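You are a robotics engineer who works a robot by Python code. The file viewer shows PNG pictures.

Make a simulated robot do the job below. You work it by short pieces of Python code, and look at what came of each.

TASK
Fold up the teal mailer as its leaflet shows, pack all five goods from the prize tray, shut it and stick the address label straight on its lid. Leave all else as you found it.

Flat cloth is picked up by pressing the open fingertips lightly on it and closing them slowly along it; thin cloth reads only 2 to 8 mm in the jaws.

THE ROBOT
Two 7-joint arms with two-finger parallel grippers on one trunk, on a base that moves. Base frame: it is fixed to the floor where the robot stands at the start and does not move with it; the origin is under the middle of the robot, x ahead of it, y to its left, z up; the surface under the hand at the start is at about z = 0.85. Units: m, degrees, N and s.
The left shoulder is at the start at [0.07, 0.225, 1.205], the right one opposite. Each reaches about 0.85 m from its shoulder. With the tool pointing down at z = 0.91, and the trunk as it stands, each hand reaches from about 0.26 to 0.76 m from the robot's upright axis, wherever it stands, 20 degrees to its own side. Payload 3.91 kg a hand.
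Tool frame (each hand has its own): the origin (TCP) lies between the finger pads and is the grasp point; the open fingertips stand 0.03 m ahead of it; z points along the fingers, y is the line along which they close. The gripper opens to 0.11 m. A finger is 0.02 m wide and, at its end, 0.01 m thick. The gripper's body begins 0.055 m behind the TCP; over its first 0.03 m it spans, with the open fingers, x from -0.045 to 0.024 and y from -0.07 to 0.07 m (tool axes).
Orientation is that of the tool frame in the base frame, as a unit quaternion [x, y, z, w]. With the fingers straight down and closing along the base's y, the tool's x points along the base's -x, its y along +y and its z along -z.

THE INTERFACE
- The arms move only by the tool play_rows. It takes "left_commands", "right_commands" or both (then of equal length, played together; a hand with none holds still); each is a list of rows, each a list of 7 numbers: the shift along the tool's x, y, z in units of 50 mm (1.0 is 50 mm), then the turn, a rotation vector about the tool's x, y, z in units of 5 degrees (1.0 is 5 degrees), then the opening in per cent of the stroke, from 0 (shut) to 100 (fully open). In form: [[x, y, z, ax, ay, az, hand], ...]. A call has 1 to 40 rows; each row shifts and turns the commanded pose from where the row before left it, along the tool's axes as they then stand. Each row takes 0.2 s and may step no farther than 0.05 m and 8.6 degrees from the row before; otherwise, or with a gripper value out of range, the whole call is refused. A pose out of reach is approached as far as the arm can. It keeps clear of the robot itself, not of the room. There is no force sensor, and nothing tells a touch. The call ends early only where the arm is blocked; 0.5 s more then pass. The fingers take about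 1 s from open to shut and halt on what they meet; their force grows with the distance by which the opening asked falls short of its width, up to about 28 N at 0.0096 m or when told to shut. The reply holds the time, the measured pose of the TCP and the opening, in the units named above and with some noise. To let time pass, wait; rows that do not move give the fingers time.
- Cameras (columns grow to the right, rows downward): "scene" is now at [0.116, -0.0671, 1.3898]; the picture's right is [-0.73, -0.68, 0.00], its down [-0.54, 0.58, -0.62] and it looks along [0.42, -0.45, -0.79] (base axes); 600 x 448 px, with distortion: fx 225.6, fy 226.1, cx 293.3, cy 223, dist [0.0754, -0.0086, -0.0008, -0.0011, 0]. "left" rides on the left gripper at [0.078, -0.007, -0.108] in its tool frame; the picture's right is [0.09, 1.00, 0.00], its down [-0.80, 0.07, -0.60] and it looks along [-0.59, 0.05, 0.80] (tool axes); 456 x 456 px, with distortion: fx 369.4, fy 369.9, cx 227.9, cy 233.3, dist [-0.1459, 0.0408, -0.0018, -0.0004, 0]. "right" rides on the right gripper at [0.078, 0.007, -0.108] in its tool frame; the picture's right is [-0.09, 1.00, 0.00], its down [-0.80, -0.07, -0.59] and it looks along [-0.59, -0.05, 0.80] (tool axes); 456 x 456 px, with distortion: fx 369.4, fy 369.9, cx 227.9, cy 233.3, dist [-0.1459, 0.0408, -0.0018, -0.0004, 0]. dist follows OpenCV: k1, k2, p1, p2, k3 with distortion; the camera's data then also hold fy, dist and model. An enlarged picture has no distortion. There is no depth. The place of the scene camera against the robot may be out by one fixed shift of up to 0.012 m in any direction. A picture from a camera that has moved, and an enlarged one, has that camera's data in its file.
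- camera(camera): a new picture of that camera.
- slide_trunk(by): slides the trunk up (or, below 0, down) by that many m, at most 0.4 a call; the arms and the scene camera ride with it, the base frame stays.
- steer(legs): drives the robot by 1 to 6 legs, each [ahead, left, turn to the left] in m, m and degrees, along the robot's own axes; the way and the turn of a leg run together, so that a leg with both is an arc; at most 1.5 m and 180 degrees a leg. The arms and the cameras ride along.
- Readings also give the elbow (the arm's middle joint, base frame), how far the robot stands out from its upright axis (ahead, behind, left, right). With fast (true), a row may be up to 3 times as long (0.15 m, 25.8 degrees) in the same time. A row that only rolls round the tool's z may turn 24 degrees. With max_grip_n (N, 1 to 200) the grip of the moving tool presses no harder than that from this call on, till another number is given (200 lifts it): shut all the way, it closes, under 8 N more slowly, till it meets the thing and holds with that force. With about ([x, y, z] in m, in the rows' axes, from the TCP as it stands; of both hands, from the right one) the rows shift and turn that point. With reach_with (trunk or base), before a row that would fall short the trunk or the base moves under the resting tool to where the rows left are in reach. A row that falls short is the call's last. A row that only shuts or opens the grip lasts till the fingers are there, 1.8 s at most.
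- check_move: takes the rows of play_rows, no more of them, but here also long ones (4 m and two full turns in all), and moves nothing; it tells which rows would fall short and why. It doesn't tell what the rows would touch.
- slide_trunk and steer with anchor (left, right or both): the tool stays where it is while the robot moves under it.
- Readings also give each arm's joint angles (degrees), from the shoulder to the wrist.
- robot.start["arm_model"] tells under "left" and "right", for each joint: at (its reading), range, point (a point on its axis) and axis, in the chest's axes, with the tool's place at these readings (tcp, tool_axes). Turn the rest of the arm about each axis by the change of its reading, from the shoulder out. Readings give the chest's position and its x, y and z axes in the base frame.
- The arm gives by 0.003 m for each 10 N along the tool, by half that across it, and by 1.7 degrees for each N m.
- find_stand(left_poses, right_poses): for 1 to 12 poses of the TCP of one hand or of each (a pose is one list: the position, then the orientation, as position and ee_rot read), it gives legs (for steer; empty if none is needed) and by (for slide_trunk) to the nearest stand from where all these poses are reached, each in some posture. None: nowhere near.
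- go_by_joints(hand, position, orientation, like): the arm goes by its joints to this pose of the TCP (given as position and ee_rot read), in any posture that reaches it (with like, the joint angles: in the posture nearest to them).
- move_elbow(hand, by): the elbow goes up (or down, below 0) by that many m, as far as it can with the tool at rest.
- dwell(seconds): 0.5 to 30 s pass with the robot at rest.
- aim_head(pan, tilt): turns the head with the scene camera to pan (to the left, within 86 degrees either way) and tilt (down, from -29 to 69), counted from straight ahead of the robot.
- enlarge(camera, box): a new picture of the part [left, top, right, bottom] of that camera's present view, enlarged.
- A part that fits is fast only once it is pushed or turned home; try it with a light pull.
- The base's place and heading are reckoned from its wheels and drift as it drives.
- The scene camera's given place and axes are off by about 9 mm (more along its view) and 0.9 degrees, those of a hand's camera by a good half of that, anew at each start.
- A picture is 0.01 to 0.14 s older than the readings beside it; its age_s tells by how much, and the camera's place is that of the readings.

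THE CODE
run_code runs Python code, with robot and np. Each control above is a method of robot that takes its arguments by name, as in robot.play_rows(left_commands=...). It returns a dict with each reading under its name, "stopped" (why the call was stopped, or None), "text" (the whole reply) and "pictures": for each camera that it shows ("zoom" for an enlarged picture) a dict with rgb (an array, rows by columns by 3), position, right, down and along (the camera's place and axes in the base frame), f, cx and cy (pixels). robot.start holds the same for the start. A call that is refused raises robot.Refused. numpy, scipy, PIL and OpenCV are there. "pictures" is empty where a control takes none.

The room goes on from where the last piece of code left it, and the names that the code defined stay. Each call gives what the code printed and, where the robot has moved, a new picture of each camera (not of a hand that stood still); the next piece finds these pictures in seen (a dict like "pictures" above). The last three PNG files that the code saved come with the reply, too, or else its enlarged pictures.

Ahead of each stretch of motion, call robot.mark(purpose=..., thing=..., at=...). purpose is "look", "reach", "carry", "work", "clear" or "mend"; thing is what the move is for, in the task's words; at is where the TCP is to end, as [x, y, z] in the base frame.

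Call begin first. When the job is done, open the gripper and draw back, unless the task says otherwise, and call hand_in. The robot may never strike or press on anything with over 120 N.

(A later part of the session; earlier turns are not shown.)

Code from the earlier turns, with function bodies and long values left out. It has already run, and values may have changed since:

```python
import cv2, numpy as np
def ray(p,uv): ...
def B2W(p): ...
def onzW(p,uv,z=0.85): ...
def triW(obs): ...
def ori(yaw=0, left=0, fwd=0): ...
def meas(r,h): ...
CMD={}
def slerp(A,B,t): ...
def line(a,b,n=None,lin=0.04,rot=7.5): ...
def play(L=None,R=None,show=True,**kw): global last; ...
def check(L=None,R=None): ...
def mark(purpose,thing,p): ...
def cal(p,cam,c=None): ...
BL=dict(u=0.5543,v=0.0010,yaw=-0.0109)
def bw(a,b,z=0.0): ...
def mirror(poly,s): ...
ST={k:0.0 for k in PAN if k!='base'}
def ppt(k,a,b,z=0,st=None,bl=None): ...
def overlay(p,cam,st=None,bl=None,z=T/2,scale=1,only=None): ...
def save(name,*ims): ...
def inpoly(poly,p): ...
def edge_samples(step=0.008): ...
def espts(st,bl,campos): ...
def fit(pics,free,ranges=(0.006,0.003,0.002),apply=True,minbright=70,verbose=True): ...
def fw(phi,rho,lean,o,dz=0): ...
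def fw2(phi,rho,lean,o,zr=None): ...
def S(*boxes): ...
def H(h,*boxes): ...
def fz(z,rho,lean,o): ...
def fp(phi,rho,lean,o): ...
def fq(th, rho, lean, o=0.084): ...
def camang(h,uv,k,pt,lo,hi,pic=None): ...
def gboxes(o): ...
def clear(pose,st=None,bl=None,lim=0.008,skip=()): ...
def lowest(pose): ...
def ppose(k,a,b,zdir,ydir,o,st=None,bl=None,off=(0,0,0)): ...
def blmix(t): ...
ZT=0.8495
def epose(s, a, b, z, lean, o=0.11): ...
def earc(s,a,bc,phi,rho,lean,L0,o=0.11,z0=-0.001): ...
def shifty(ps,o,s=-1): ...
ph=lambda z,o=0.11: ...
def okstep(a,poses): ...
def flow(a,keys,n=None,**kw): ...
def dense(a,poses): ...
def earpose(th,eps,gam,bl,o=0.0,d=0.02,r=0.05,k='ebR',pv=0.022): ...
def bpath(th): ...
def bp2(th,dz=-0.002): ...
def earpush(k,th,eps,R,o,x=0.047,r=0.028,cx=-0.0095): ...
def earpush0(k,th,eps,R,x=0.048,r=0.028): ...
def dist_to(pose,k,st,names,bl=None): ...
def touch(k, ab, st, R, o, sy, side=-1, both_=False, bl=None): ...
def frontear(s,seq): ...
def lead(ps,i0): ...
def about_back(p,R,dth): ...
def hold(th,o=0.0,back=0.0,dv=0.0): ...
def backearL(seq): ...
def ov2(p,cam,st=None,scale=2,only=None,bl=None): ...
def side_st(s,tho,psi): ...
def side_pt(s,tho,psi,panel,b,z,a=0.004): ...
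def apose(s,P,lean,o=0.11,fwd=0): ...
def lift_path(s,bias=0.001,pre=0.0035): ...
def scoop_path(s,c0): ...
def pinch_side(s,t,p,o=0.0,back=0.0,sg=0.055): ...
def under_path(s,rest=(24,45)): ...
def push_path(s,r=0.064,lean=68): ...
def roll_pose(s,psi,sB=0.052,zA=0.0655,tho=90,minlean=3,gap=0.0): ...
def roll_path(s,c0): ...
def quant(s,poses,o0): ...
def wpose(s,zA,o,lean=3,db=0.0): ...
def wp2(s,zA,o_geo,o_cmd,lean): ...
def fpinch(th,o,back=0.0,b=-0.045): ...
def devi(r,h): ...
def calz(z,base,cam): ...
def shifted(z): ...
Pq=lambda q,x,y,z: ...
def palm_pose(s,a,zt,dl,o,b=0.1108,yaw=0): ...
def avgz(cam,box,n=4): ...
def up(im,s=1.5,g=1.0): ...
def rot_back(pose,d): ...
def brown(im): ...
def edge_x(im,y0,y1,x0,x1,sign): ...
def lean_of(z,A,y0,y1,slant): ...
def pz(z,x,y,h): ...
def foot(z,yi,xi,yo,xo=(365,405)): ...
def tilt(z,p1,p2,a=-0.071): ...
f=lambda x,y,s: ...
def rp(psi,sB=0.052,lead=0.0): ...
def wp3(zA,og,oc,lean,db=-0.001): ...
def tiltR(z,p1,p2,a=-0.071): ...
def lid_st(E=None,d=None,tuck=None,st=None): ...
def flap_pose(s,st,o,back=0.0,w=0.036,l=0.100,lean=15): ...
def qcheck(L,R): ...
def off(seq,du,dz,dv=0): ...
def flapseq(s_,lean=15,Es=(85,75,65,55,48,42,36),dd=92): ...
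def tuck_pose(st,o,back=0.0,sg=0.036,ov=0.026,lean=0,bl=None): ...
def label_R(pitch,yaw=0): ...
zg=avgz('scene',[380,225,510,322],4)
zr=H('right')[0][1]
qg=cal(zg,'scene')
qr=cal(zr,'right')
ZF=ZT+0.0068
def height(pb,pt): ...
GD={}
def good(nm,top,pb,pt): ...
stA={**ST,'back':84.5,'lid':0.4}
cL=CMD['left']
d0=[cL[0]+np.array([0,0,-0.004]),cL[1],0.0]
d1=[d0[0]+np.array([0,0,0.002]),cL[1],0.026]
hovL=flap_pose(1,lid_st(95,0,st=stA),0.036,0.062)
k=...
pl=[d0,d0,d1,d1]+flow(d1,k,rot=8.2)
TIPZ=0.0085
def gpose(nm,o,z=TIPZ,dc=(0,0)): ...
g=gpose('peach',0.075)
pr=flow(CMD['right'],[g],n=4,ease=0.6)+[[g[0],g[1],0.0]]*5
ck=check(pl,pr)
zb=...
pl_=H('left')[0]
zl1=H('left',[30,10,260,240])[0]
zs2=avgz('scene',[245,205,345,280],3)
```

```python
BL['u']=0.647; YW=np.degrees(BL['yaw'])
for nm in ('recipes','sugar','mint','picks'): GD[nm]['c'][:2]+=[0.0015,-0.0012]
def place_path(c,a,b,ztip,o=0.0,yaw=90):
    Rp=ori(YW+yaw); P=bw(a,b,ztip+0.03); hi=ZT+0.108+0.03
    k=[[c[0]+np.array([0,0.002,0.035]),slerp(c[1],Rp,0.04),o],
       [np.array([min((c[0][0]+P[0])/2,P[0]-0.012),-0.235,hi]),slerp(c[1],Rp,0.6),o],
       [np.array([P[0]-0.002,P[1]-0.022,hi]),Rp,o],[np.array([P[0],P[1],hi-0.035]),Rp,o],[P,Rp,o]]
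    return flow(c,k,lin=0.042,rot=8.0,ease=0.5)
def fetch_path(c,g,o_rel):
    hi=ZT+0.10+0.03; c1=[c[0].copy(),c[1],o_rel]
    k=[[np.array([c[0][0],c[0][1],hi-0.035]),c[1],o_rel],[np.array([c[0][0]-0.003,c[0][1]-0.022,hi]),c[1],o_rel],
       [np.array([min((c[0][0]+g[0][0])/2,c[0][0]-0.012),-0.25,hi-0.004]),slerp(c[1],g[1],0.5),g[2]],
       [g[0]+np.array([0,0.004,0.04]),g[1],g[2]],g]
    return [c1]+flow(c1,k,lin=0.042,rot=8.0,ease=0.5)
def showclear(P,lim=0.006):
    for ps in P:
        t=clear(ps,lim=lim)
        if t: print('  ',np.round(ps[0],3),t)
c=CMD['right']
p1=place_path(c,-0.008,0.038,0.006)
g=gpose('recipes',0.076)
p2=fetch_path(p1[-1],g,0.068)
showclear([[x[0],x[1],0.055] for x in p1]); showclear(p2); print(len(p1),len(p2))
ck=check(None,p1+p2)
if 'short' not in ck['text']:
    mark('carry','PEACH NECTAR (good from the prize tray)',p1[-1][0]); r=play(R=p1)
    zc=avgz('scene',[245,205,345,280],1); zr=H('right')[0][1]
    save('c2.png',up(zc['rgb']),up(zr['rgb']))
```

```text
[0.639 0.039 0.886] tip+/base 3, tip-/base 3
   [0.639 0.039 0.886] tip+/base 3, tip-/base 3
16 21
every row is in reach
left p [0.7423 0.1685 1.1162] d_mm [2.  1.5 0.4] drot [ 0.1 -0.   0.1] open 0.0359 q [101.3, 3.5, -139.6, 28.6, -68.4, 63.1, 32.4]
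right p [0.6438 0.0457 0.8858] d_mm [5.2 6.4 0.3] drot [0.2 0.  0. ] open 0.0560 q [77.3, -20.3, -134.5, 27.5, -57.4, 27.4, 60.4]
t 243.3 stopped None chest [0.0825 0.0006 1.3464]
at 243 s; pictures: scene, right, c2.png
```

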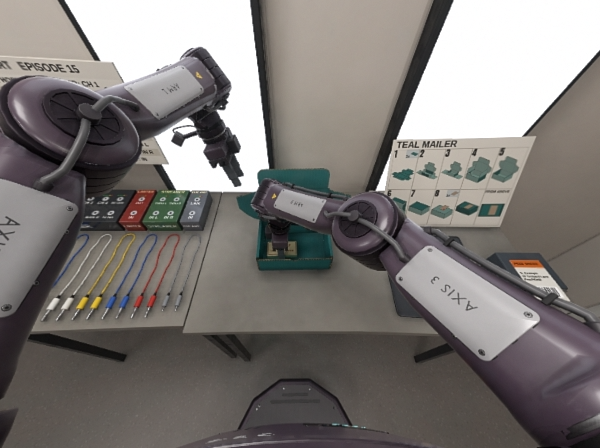

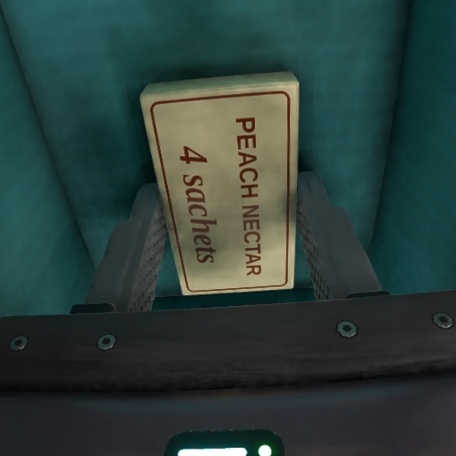

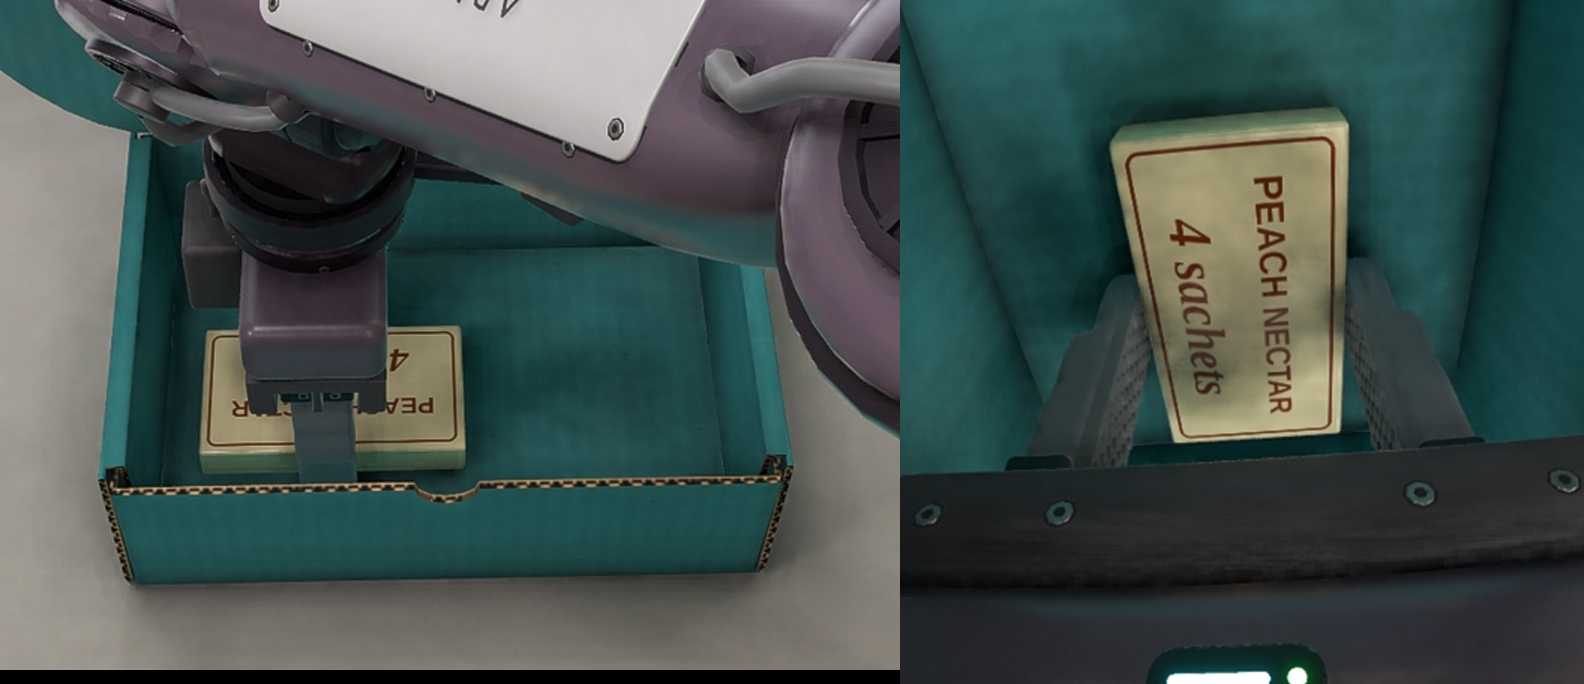

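```python
mark('reach','RECIPES (good from the prize tray)',g[0])
print([np.round(x[0][2]-ZT-0.03,3) for x in p2])
r=play(R=[p2[0]]+p2[:-2])
zr=H('right')[0][1]; save('c2.png',up(zr['rgb'],2))
```

```text
[np.float64(0.006), np.float64(0.026), np.float64(0.049), np.float64(0.076), np.float64(0.1), np.float64(0.1), np.float64(0.1), np.float64(0.099), np.float64(0.099), np.float64(0.098), np.float64(0.097), np.float64(0.096), np.float64(0.094), np.float64(0.09), np.float64(0.084), np.float64(0.077), np.float64(0.068), np.float64(0.059), np.float64(0.049), np.float64(0.031), np.float64(0.009)]
left p [0.7417 0.166  1.1166] d_mm [ 1.3 -1.   0.8] drot [0.3 0.  0.1] open 0.0359 q [101.2, 3.5, -139.8, 28.5, -68.2, 63.3, 32.5]
right p [ 0.5759 -0.4894  0.9307] d_mm [1.6 0.8 2. ] drot [-0.1  0.2 -0.1] open 0.0756 q [90.0, 58.9, -122.9, 67.3, -58.9, 12.0, 57.3]
t 248.2 stopped None chest [ 0.0826 -0.0036  1.3461]
at 248 s; pictures: scene, right, c2.png
```

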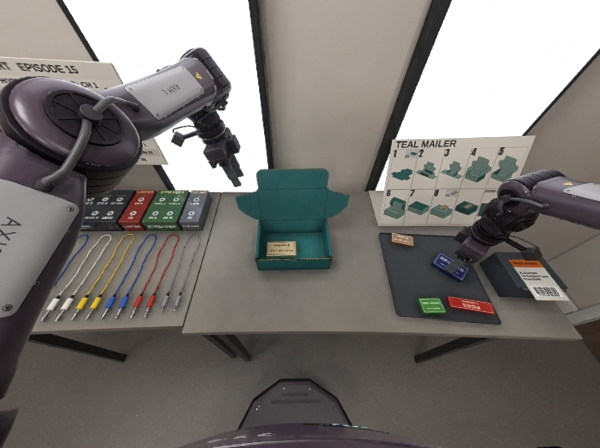

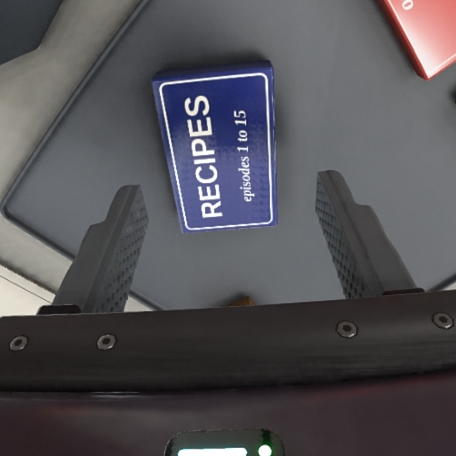

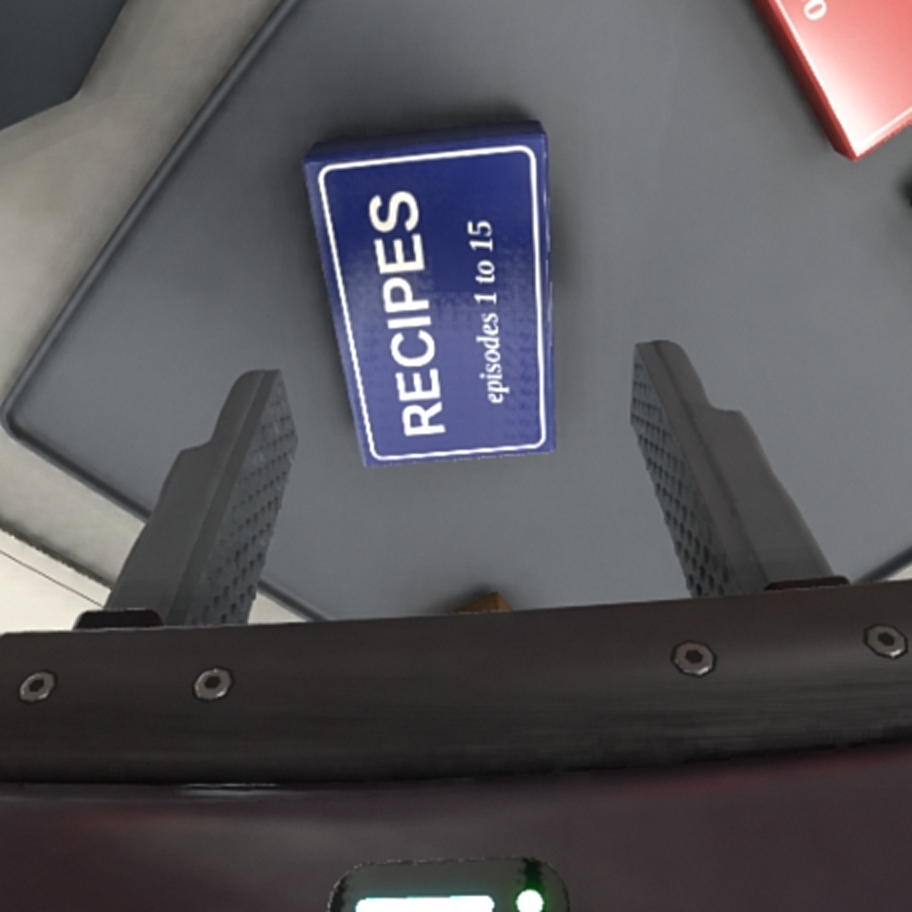

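```python
def refine(nm,pts,h,s=2):
    q=cal(zr,'right'); C=np.array([onzW(q,f(*p,s),ZT+h)[0] for p in pts]); e1=(C[1]-C[0]+C[2]-C[3])/2; e2=(C[3]-C[0]+C[2]-C[1])/2
    if np.linalg.norm(e1)<np.linalg.norm(e2): e1,e2=e2,e1
    print(nm,'was',GD[nm]['c'],round(GD[nm]['yaw'],1),'now',C.mean(0),round(np.degrees(np.arctan2(e1[1],e1[0]))%180,1),np.linalg.norm(e1).round(4),np.linalg.norm(e2).round(4))
    GD[nm]['c']=C.mean(0); GD[nm]['yaw']=np.degrees(np.arctan2(e1[1],e1[0]))%180
refine('recipes',[(304,157),(547,136),(555,452),(365,467)],0.0205)
g=gpose('recipes',0.076,dc=(-0.001,-0.0005),z=0.008)
mark('reach','RECIPES (good from the prize tray)',g[0])
r=play(R=line(CMD['right'],g,n=2)+[[g[0],g[1],0.0]])
if 0.05<meas(r,'right')[2]<0.06:
    p1=place_path(CMD['right'],-0.011,0.030,0.021)
    showclear([[x[0],x[1],0.056] for x in p1])
    mark('carry','RECIPES (good from the prize tray)',p1[-1][0]); r=play(R=p1)
    zc=avgz('scene',[245,205,345,280],1); zr=H('right')[0][1]
    save('c2.png',up(zc['rgb']),up(zr['rgb']))
```

```text
recipes was [ 0.5743 -0.4945  0.8712] 44.5 now [ 0.5759 -0.4937  0.87  ] 45.3 0.085 0.0536
left p [0.7414 0.1659 1.1168] d_mm [ 1.1 -1.1  1. ] drot [0.3 0.  0.1] open 0.0359 q [101.2, 3.5, -139.8, 28.5, -68.2, 63.3, 32.5]
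right p [ 0.576  -0.492   0.8881] d_mm [1.  2.2 0.6] drot [ 0.   0.  -0.1] open 0.0551 q [83.0, 55.3, -122.4, 61.4, -53.6, 13.5, 56.8]
t 250.8 stopped None chest [ 0.0823 -0.0034  1.3461]
left p [0.741  0.1679 1.1158] d_mm [0.6 0.9 0. ] drot [ 0.2 -0.1  0.2] open 0.0359 q [101.2, 3.3, -139.7, 28.2, -68.6, 63.3, 32.1]
right p [0.6371 0.0361 0.9022] d_mm [1.4 4.8 1.7] drot [ 0.2 -0.1 -0.1] open 0.0551 q [79.1, -13.6, -120.6, 35.6, -63.9, 15.4, 55.4]
t 255.3 stopped None chest [ 0.0826 -0.0005  1.3451]
at 255 s; pictures: scene, right, c2.png
```

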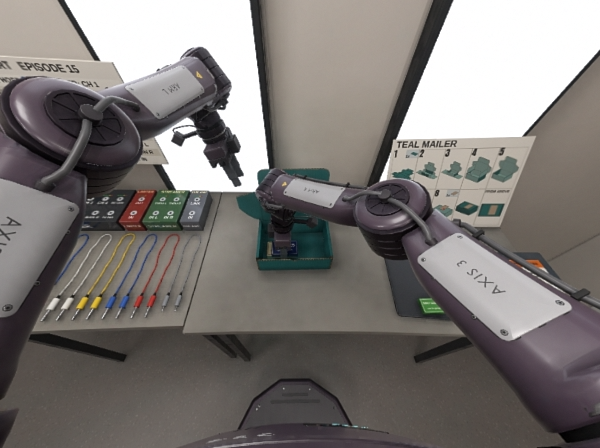

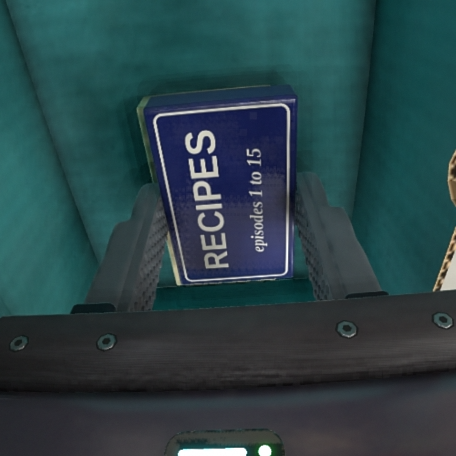

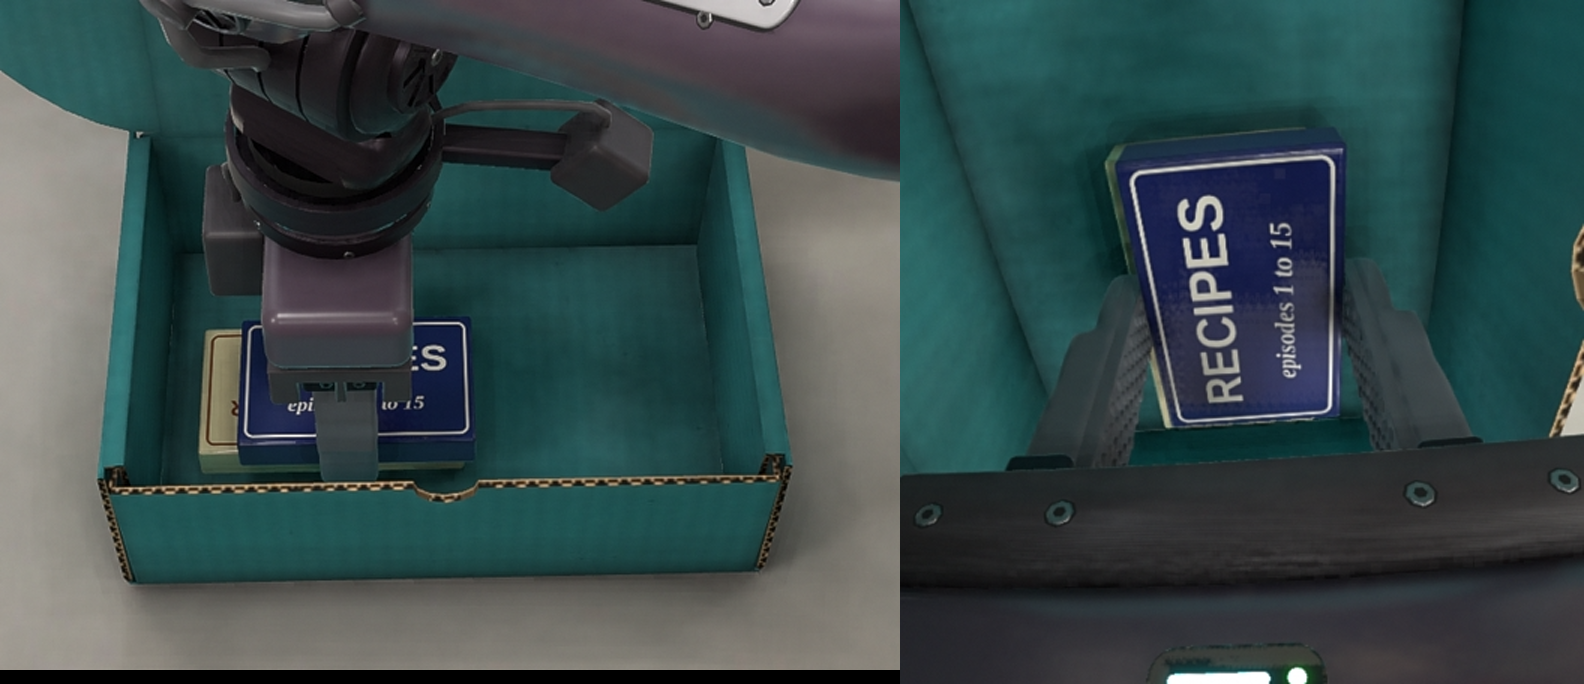

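```python
c=CMD['right']; c0=[c[0]+np.array([0,0,-0.002]),c[1],0.0]
g=gpose('picks',0.05)
p2=fetch_path(c0,g,0.068); showclear(p2)
mark('reach','PICKS (good from the prize tray)',g[0])
r=play(R=[[c0[0],c0[1],0.068]]+p2[:-2])
zr=H('right')[0][1]; save('c2.png',up(zr['rgb'],2))
```

```text
left p [0.7408 0.1655 1.116 ] d_mm [ 0.5 -1.5  0.2] drot [0.3 0.  0.1] open 0.0359 q [101.1, 3.1, -140.3, 27.7, -68.5, 64.0, 32.0]
right p [ 0.4559 -0.4923  0.9289] d_mm [-1.  -1.2  1. ] drot [ 0.2 -0.1  0.1] open 0.0505 q [94.5, 82.2, -124.2, 93.3, -59.9, -1.0, 20.0]
t 260.0 stopped None chest [ 0.0818 -0.004   1.3437]
at 260 s; pictures: scene, right, c2.png
```

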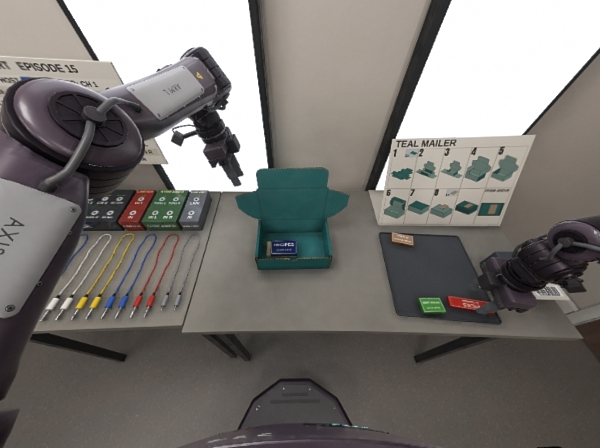

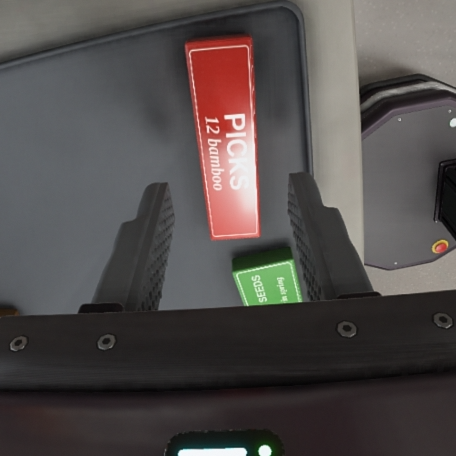

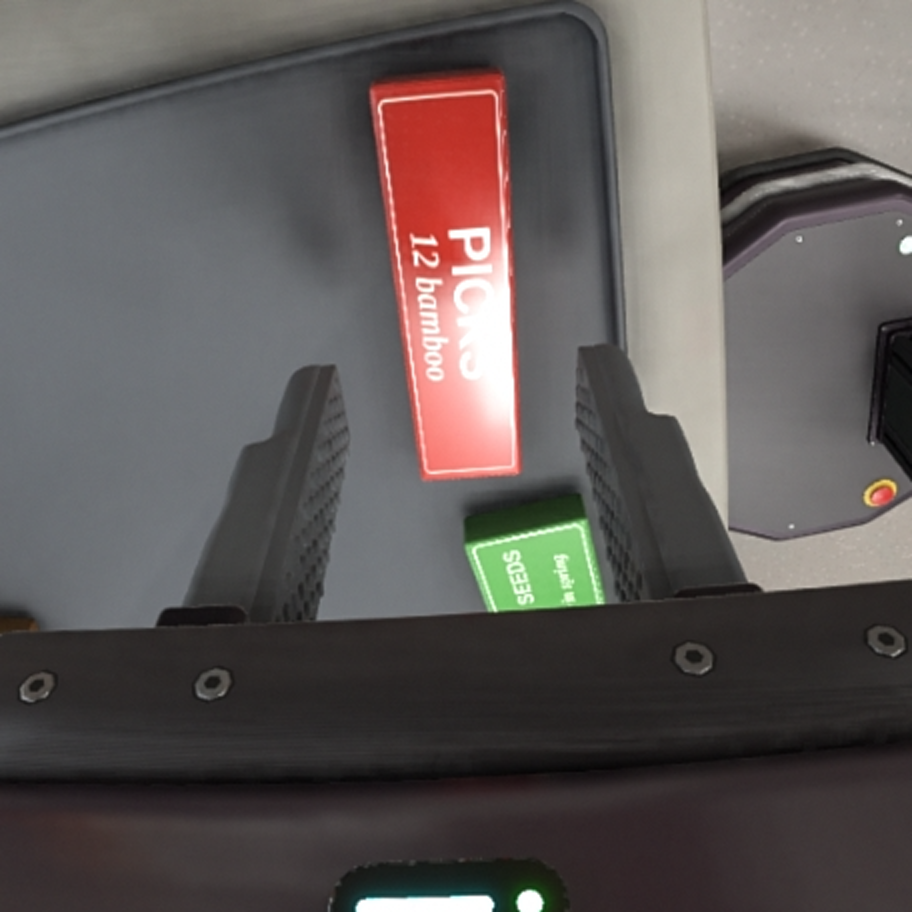

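```python
refine('picks',[(369,88),(506,78),(522,475),(421,481)],0.0175)
print('rim inner foot',onzW(cal(zr,'right'),f(608,290,2),ZT+0.006))
g=gpose('picks',0.044,dc=(0.001,0.001),z=0.008)
mark('reach','PICKS (good from the prize tray)',g[0])
r=play(R=line(CMD['right'],g,n=2)+[[g[0],g[1],0.0]])
if 0.025<meas(r,'right')[2]<0.035:
    p1=place_path(CMD['right'],-0.010,0.028,0.0345)
    showclear([[x[0],x[1],0.03] for x in p1])
    mark('carry','PICKS (good from the prize tray)',p1[-1][0]); r=play(R=p1)
    zc=avgz('scene',[245,205,345,280],1); zr=H('right')[0][1]
    save('c2.png',up(zc['rgb']),up(zr['rgb']))
```

```text
picks was [ 0.4568 -0.4951  0.8677] 80.8 now [ 0.4559 -0.4979  0.867 ] 80.6 0.1051 0.0291
rim inner foot [[ 0.4174 -0.4888  0.8555]]
left p [0.7409 0.1656 1.1161] d_mm [ 0.6 -1.4  0.3] drot [0.3 0.  0.1] open 0.0359 q [101.1, 3.1, -140.3, 27.8, -68.5, 64.0, 32.0]
right p [ 0.4568 -0.4982  0.8874] d_mm [-0.1 -1.3 -0.1] drot [0.3 0.  0.1] open 0.0292 q [88.0, 77.8, -125.7, 88.1, -52.1, 0.8, 20.1]
t 261.9 stopped None chest [ 0.0819 -0.004   1.3437]
left p [0.7416 0.167  1.1157] d_mm [ 1.3 -0.  -0.1] drot [ 0.2 -0.2  0.1] open 0.0359 q [100.9, 3.3, -139.7, 28.1, -68.6, 63.2, 32.0]
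right p [0.6379 0.0355 0.9173] d_mm [1.2 6.2 3.3] drot [ 0.   0.  -0.1] open 0.0292 q [80.2, -13.2, -118.5, 35.9, -66.0, 14.7, 54.4]
t 266.6 stopped None chest [ 0.0809 -0.0002  1.346 ]
at 267 s; pictures: scene, right, c2.png
```

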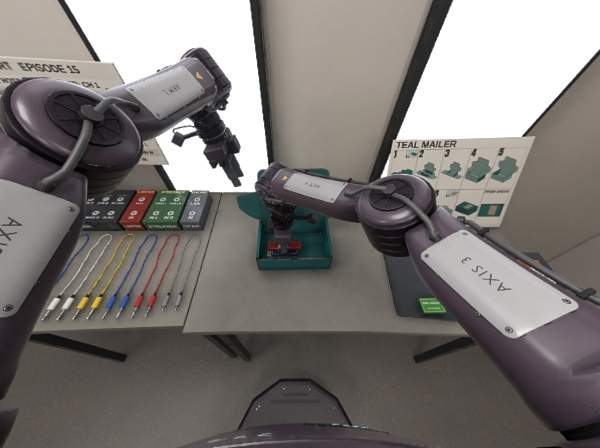

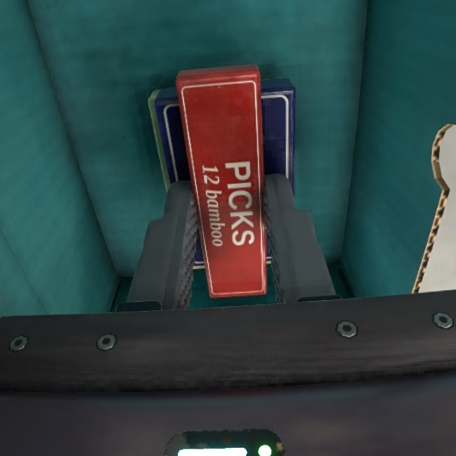

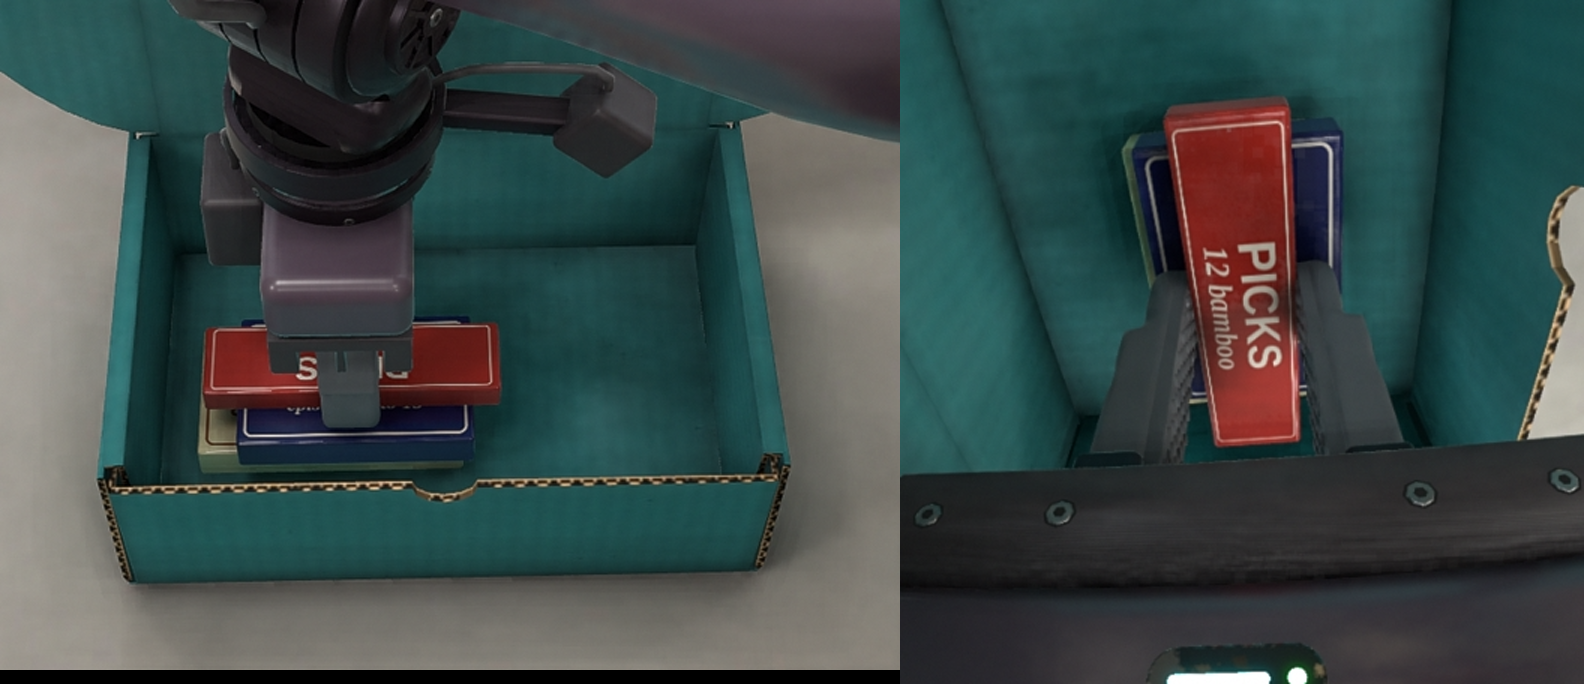

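```python
def gpose2(nm,o,z=0.008,dc=(0,0)):
    g=GD[nm]; R_=ori(g['yaw']-90); return [np.array([g['c'][0]+dc[0],g['c'][1]+dc[1],ZT+z+0.03]),R_,o]
c=CMD['right']; c0=[c[0]+np.array([0,0,-0.001]),c[1],0.0]
g=gpose2('sugar',0.088)
hi=ZT+0.13; c1=[c0[0].copy(),c0[1],0.045]
k=[[np.array([c0[0][0],c0[0][1],hi-0.03]),c0[1],0.045],[np.array([c0[0][0]-0.005,c0[0][1]-0.025,hi]),c0[1],0.045],
   [np.array([0.628,-0.15,hi]),ori(55),0.06],[np.array([0.645,-0.28,hi-0.005]),ori(15),0.08],[g[0]+np.array([0,0.004,0.04]),g[1],g[2]]]
p2=[c1,c1]+flow(c1,k,lin=0.042,rot=8.0,ease=0.5); showclear(p2,0.01)
ck=check(None,p2+[g])
mark('reach','CANE SUGAR (good from the prize tray)',g[0])
if 'short' not in ck['text']: r=play(R=p2)
zr=H('right')[0][1]; save('c2.png',up(zr['rgb'],2))
```

```text
every row is in reach
left p [0.7424 0.167  1.1154] d_mm [ 2.1  0.  -0.4] drot [ 0.1 -0.  -0. ] open 0.0359 q [101.5, 3.3, -139.9, 28.3, -69.0, 63.6, 31.9]
right p [ 0.6764 -0.3757  0.9276] d_mm [-1.1 -0.4  0.1] drot [ 0.2 -0.1 -0.2] open 0.0877 q [79.3, 35.0, -103.8, 43.2, -69.4, 8.2, 114.1]
t 271.7 stopped None chest [ 0.0828 -0.0035  1.3425]
at 272 s; pictures: scene, right, c2.png
```

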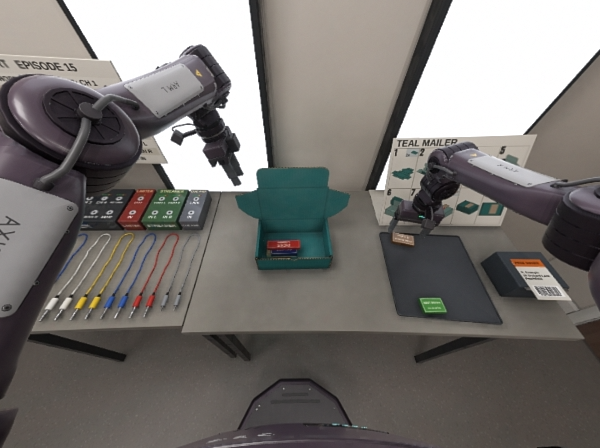

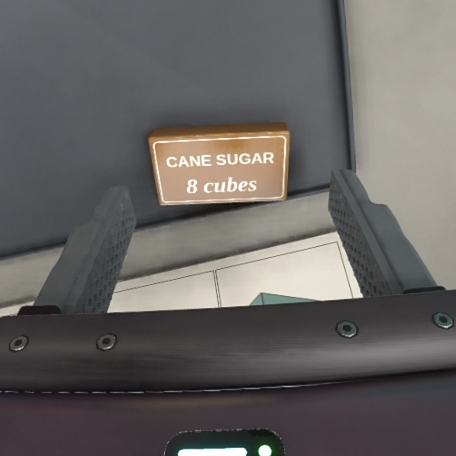

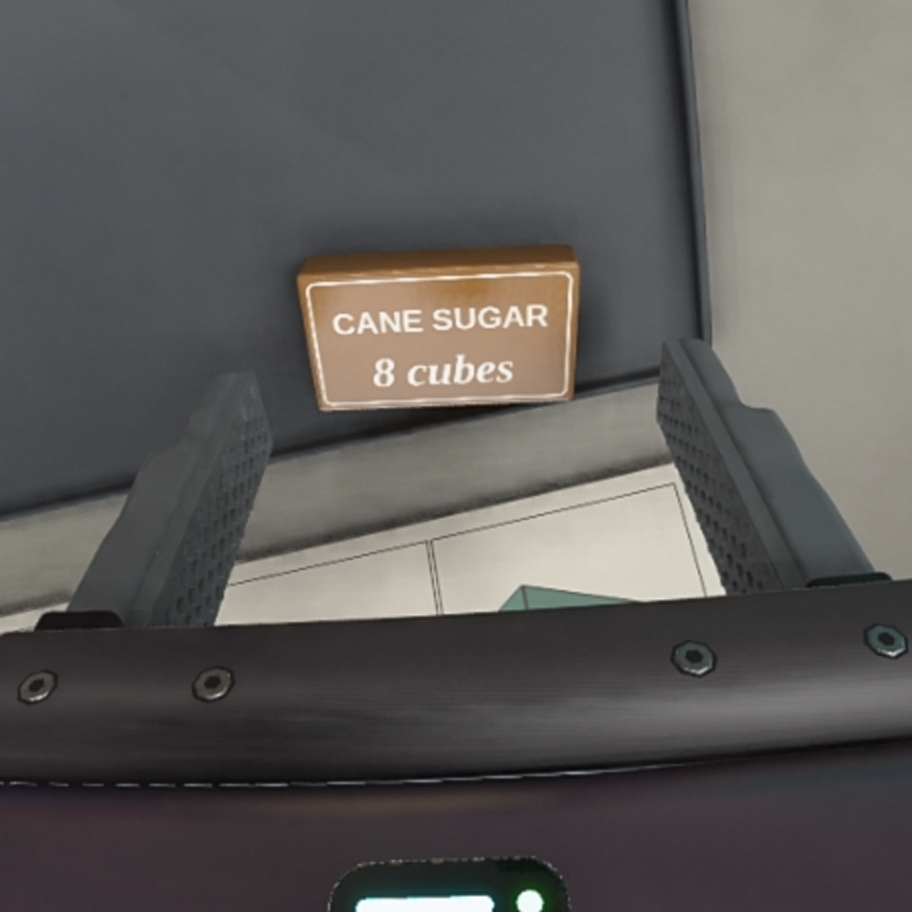

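```python
refine('sugar',[(296,277),(580,263),(574,402),(319,412)],0.018)
q=cal(zr,'right'); print('rims',onzW(q,f(690,270,2),ZT+0.007),onzW(q,f(620,378,2),ZT+0.007))
g=gpose2('sugar',0.084,dc=(-0.003,0.0005),z=0.0085)
print('left fingertip corners',[np.round(g[0]+g[1]@np.array([x,0.042+0.01,0.03]),4) for x in (-0.01,0.01)])
mark('reach','CANE SUGAR (good from the prize tray)',g[0])
r=play(R=line(CMD['right'],g,n=2)+[[g[0],g[1],0.0]])
if 0.064<meas(r,'right')[2]<0.075:
    c=CMD['right']; Rp=ori(YW+90); P=bw(-0.008,-0.058,0.0055+0.03); hi=ZT+0.135
    k=[[c[0]+np.array([-0.003,0.002,0.035]),slerp(c[1],Rp,0.04),0.0],[np.array([0.642,-0.26,hi]),slerp(c[1],Rp,0.45),0.0],[np.array([0.631,-0.15,hi]),slerp(c[1],Rp,0.8),0.0],
       [np.array([P[0]-0.002,P[1]-0.010,hi-0.004]),Rp,0.0],[np.array([P[0],P[1],hi-0.04]),Rp,0.0],[P,Rp,0.0]]
    p1=flow(c,k,lin=0.042,rot=8.0,ease=0.5)
    showclear([[x[0],x[1],0.07] for x in p1],0.008)
    mark('carry','CANE SUGAR (good from the prize tray)',p1[-1][0]); r=play(R=p1)
    zc=avgz('scene',[245,205,345,280],1); zr=H('right')[0][1]
    save('c2.png',up(zc['rgb']),up(zr['rgb']))
```

```text
sugar was [ 0.6776 -0.3793  0.8682] 77.1 now [ 0.6782 -0.3802  0.8675] 74.8 0.0683 0.0386
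rims [[ 0.6832 -0.3146  0.8565]] [[ 0.7093 -0.3381  0.8565]]
left fingertip corners [array([ 0.6985, -0.3322,  0.858 ]), array([ 0.6792, -0.3269,  0.858 ])]
left p [0.7424 0.1673 1.1155] d_mm [ 2.1  0.3 -0.3] drot [ 0.1 -0.  -0. ] open 0.0359 q [101.5, 3.3, -139.9, 28.3, -68.9, 63.6, 31.9]
right p [ 0.676  -0.3798  0.8889] d_mm [ 0.8 -0.   0.9] drot [-0.1  0.1 -0.1] open 0.0695 q [74.5, 30.6, -104.1, 34.4, -66.1, 9.8, 113.1]
t 274.6 stopped None chest [ 0.0826 -0.0034  1.3425]
   [ 0.64  -0.057  0.885] tip+/table 6, tip+/base 3, tip-/table 6, tip-/base 3
left p [0.7416 0.1667 1.1161] d_mm [ 1.2 -0.3  0.3] drot [ 0.2 -0.2  0.1] open 0.0359 q [101.4, 3.3, -139.8, 28.2, -68.9, 63.5, 31.9]
right p [ 0.639  -0.0542  0.8872] d_mm [-0.6  2.5  2.2] drot [ 0.1 -0.1  0.1] open 0.0695 q [80.3, 3.2, -117.3, 51.4, -61.6, 8.7, 52.3]
t 278.9 stopped None chest [ 0.082  -0.0004  1.3434]
at 279 s; pictures: scene, right, c2.png
```

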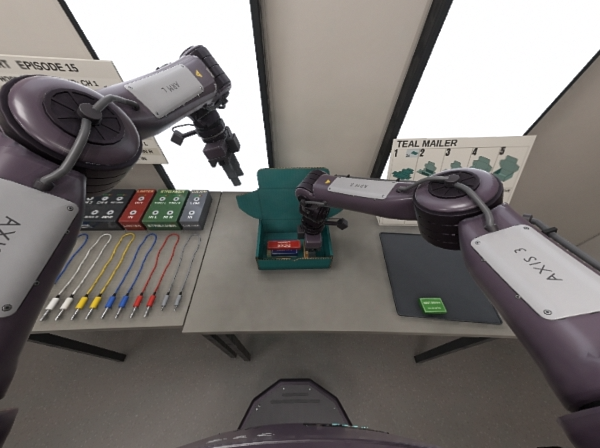

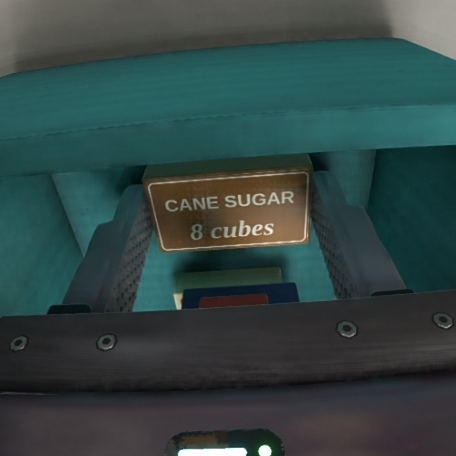

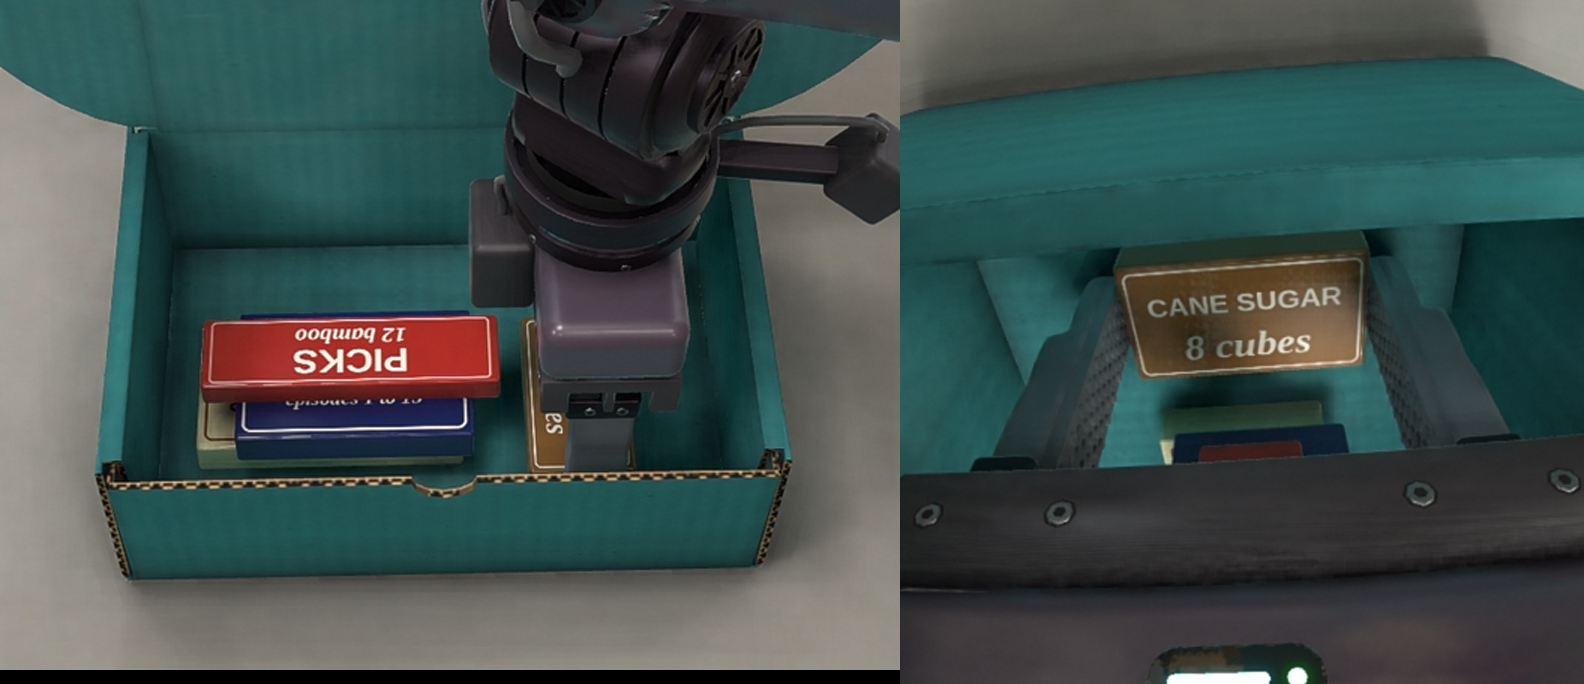

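```python
c=CMD['right']; c1=[c[0]+np.array([0,0,-0.0012]),c[1],0.079]
GD['mint']['c'][:2]=[0.4525,-0.390]
g=gpose2('mint',0.08); hi=ZT+0.13
k=[[np.array([c1[0][0],c1[0][1],hi-0.035]),c1[1],0.079],[np.array([c1[0][0]-0.012,c1[0][1]-0.012,hi]),ori(86),0.079],
   [np.array([0.54,-0.23,hi]),ori(45),0.079],[g[0]+np.array([0.002,0.004,0.04]),g[1],0.079]]
p2=[c1,c1]+flow(c1,k,lin=0.042,rot=8.0,ease=0.5); showclear(p2,0.006)
ck=check(None,p2+[g])
mark('reach','MINT SEEDS (good from the prize tray)',g[0])
if 'short' not in ck['text']: r=play(R=p2)
zr=H('right')[0][1]; save('c2.png',up(zr['rgb'],2))
```

```text
[ 0.64  -0.057  0.884] tip+/table 4, tip+/base 1, tip-/table 4, tip-/base 1
   [ 0.64  -0.057  0.884] tip+/table 4, tip+/base 1, tip-/table 4, tip-/base 1
every row is in reach
left p [0.7415 0.1656 1.1161] d_mm [ 1.2 -1.4  0.3] drot [0.3 0.  0.1] open 0.0359 q [101.0, 3.2, -140.1, 27.9, -68.4, 63.7, 32.1]
right p [ 0.455  -0.3824  0.9275] d_mm [ 0.5  3.6 -0. ] drot [0.1 0.2 0.1] open 0.0790 q [82.4, 76.5, -111.3, 106.4, -62.8, -9.7, 116.7]
t 283.7 stopped None chest [ 0.0825 -0.0034  1.3448]
at 284 s; pictures: scene, right, c2.png
```

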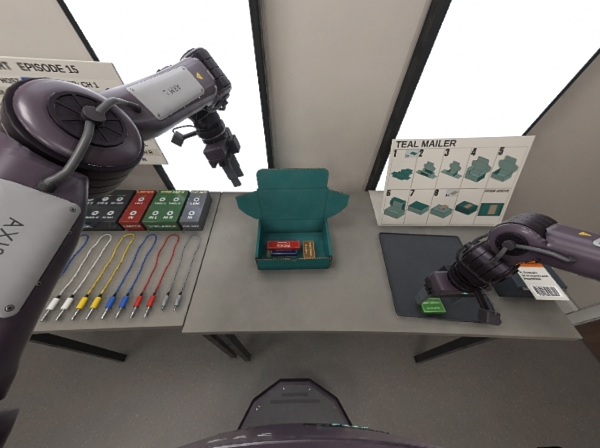

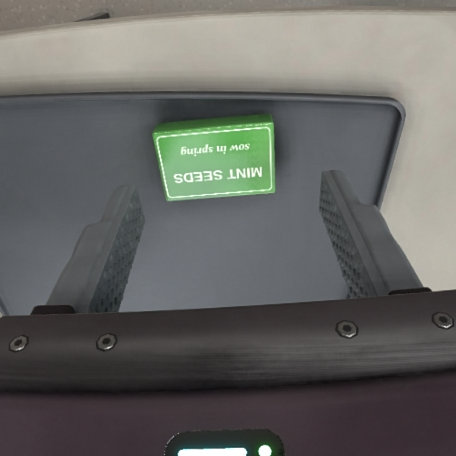

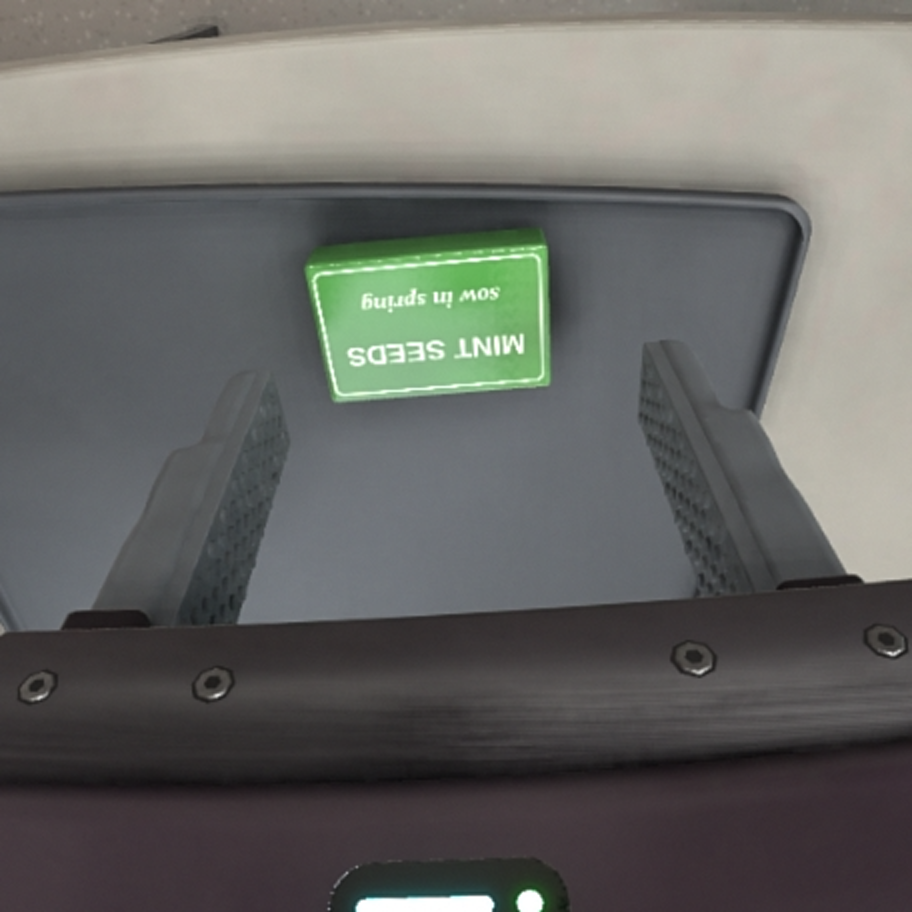

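```python
refine('mint',[(304,268),(548,245),(551,386),(333,403)],0.018)
g=gpose2('mint',0.079,dc=(0.0,-0.002),z=0.0085)
mark('reach','MINT SEEDS (good from the prize tray)',g[0])
r=play(R=line(CMD['right'],g,n=2)+[[g[0],g[1],0.0]])
if 0.054<meas(r,'right')[2]<0.066:
    c=CMD['right']; Rp=ori(YW+90); P=bw(-0.007,-0.058,0.0165+0.03); hi=ZT+0.135
    k=[[c[0]+np.array([0.002,0.003,0.035]),slerp(c[1],Rp,0.04),0.0],[np.array([0.535,-0.235,hi]),slerp(c[1],Rp,0.55),0.0],
       [np.array([P[0]-0.012,P[1]-0.015,hi-0.002]),slerp(c[1],Rp,0.97),0.0],[np.array([P[0],P[1],hi-0.04]),Rp,0.0],[P,Rp,0.0]]
    p1=flow(c,k,lin=0.042,rot=8.0,ease=0.5)
    showclear([[x[0],x[1],0.06] for x in p1],0.008)
    mark('carry','MINT SEEDS (good from the prize tray)',p1[-1][0]); r=play(R=p1)
    zc=avgz('scene',[245,205,345,280],1); zr=H('right')[0][1]
    save('c2.png',up(zc['rgb']),up(zr['rgb']))
```

```text
mint was [ 0.4525 -0.39    0.8686] 91.3 now [ 0.4538 -0.3906  0.8675] 92.0 0.0587 0.0384
left p [0.7415 0.1657 1.1161] d_mm [ 1.2 -1.3  0.3] drot [0.3 0.  0.1] open 0.0359 q [101.0, 3.2, -140.1, 27.9, -68.4, 63.7, 32.1]
right p [ 0.4529 -0.3897  0.8866] d_mm [-0.9  2.9 -1.4] drot [-0.2  0.1 -0.2] open 0.0593 q [76.9, 73.5, -112.8, 101.1, -55.7, -10.4, 113.6]
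t 286.2 stopped None chest [ 0.0825 -0.0034  1.3448]
   [ 0.641 -0.057  0.943] body/lid 7
   [ 0.641 -0.057  0.917] body/lid 8
   [ 0.641 -0.057  0.896] body/lid 8
left p [0.7409 0.1678 1.1148] d_mm [ 0.5  0.8 -1. ] drot [ 0.1 -0.1  0.1] open 0.0359 q [100.8, 3.4, -139.5, 28.0, -68.7, 63.0, 31.9]
right p [ 0.6389 -0.052   0.8978] d_mm [-1.7  4.7  1.8] drot [-0.2 -0.   0. ] open 0.0593 q [79.9, 3.8, -114.7, 51.6, -63.5, 6.8, 51.3]
t 289.9 stopped None chest [ 0.0819 -0.0014  1.3474]
at 290 s; pictures: scene, right, c2.png
```

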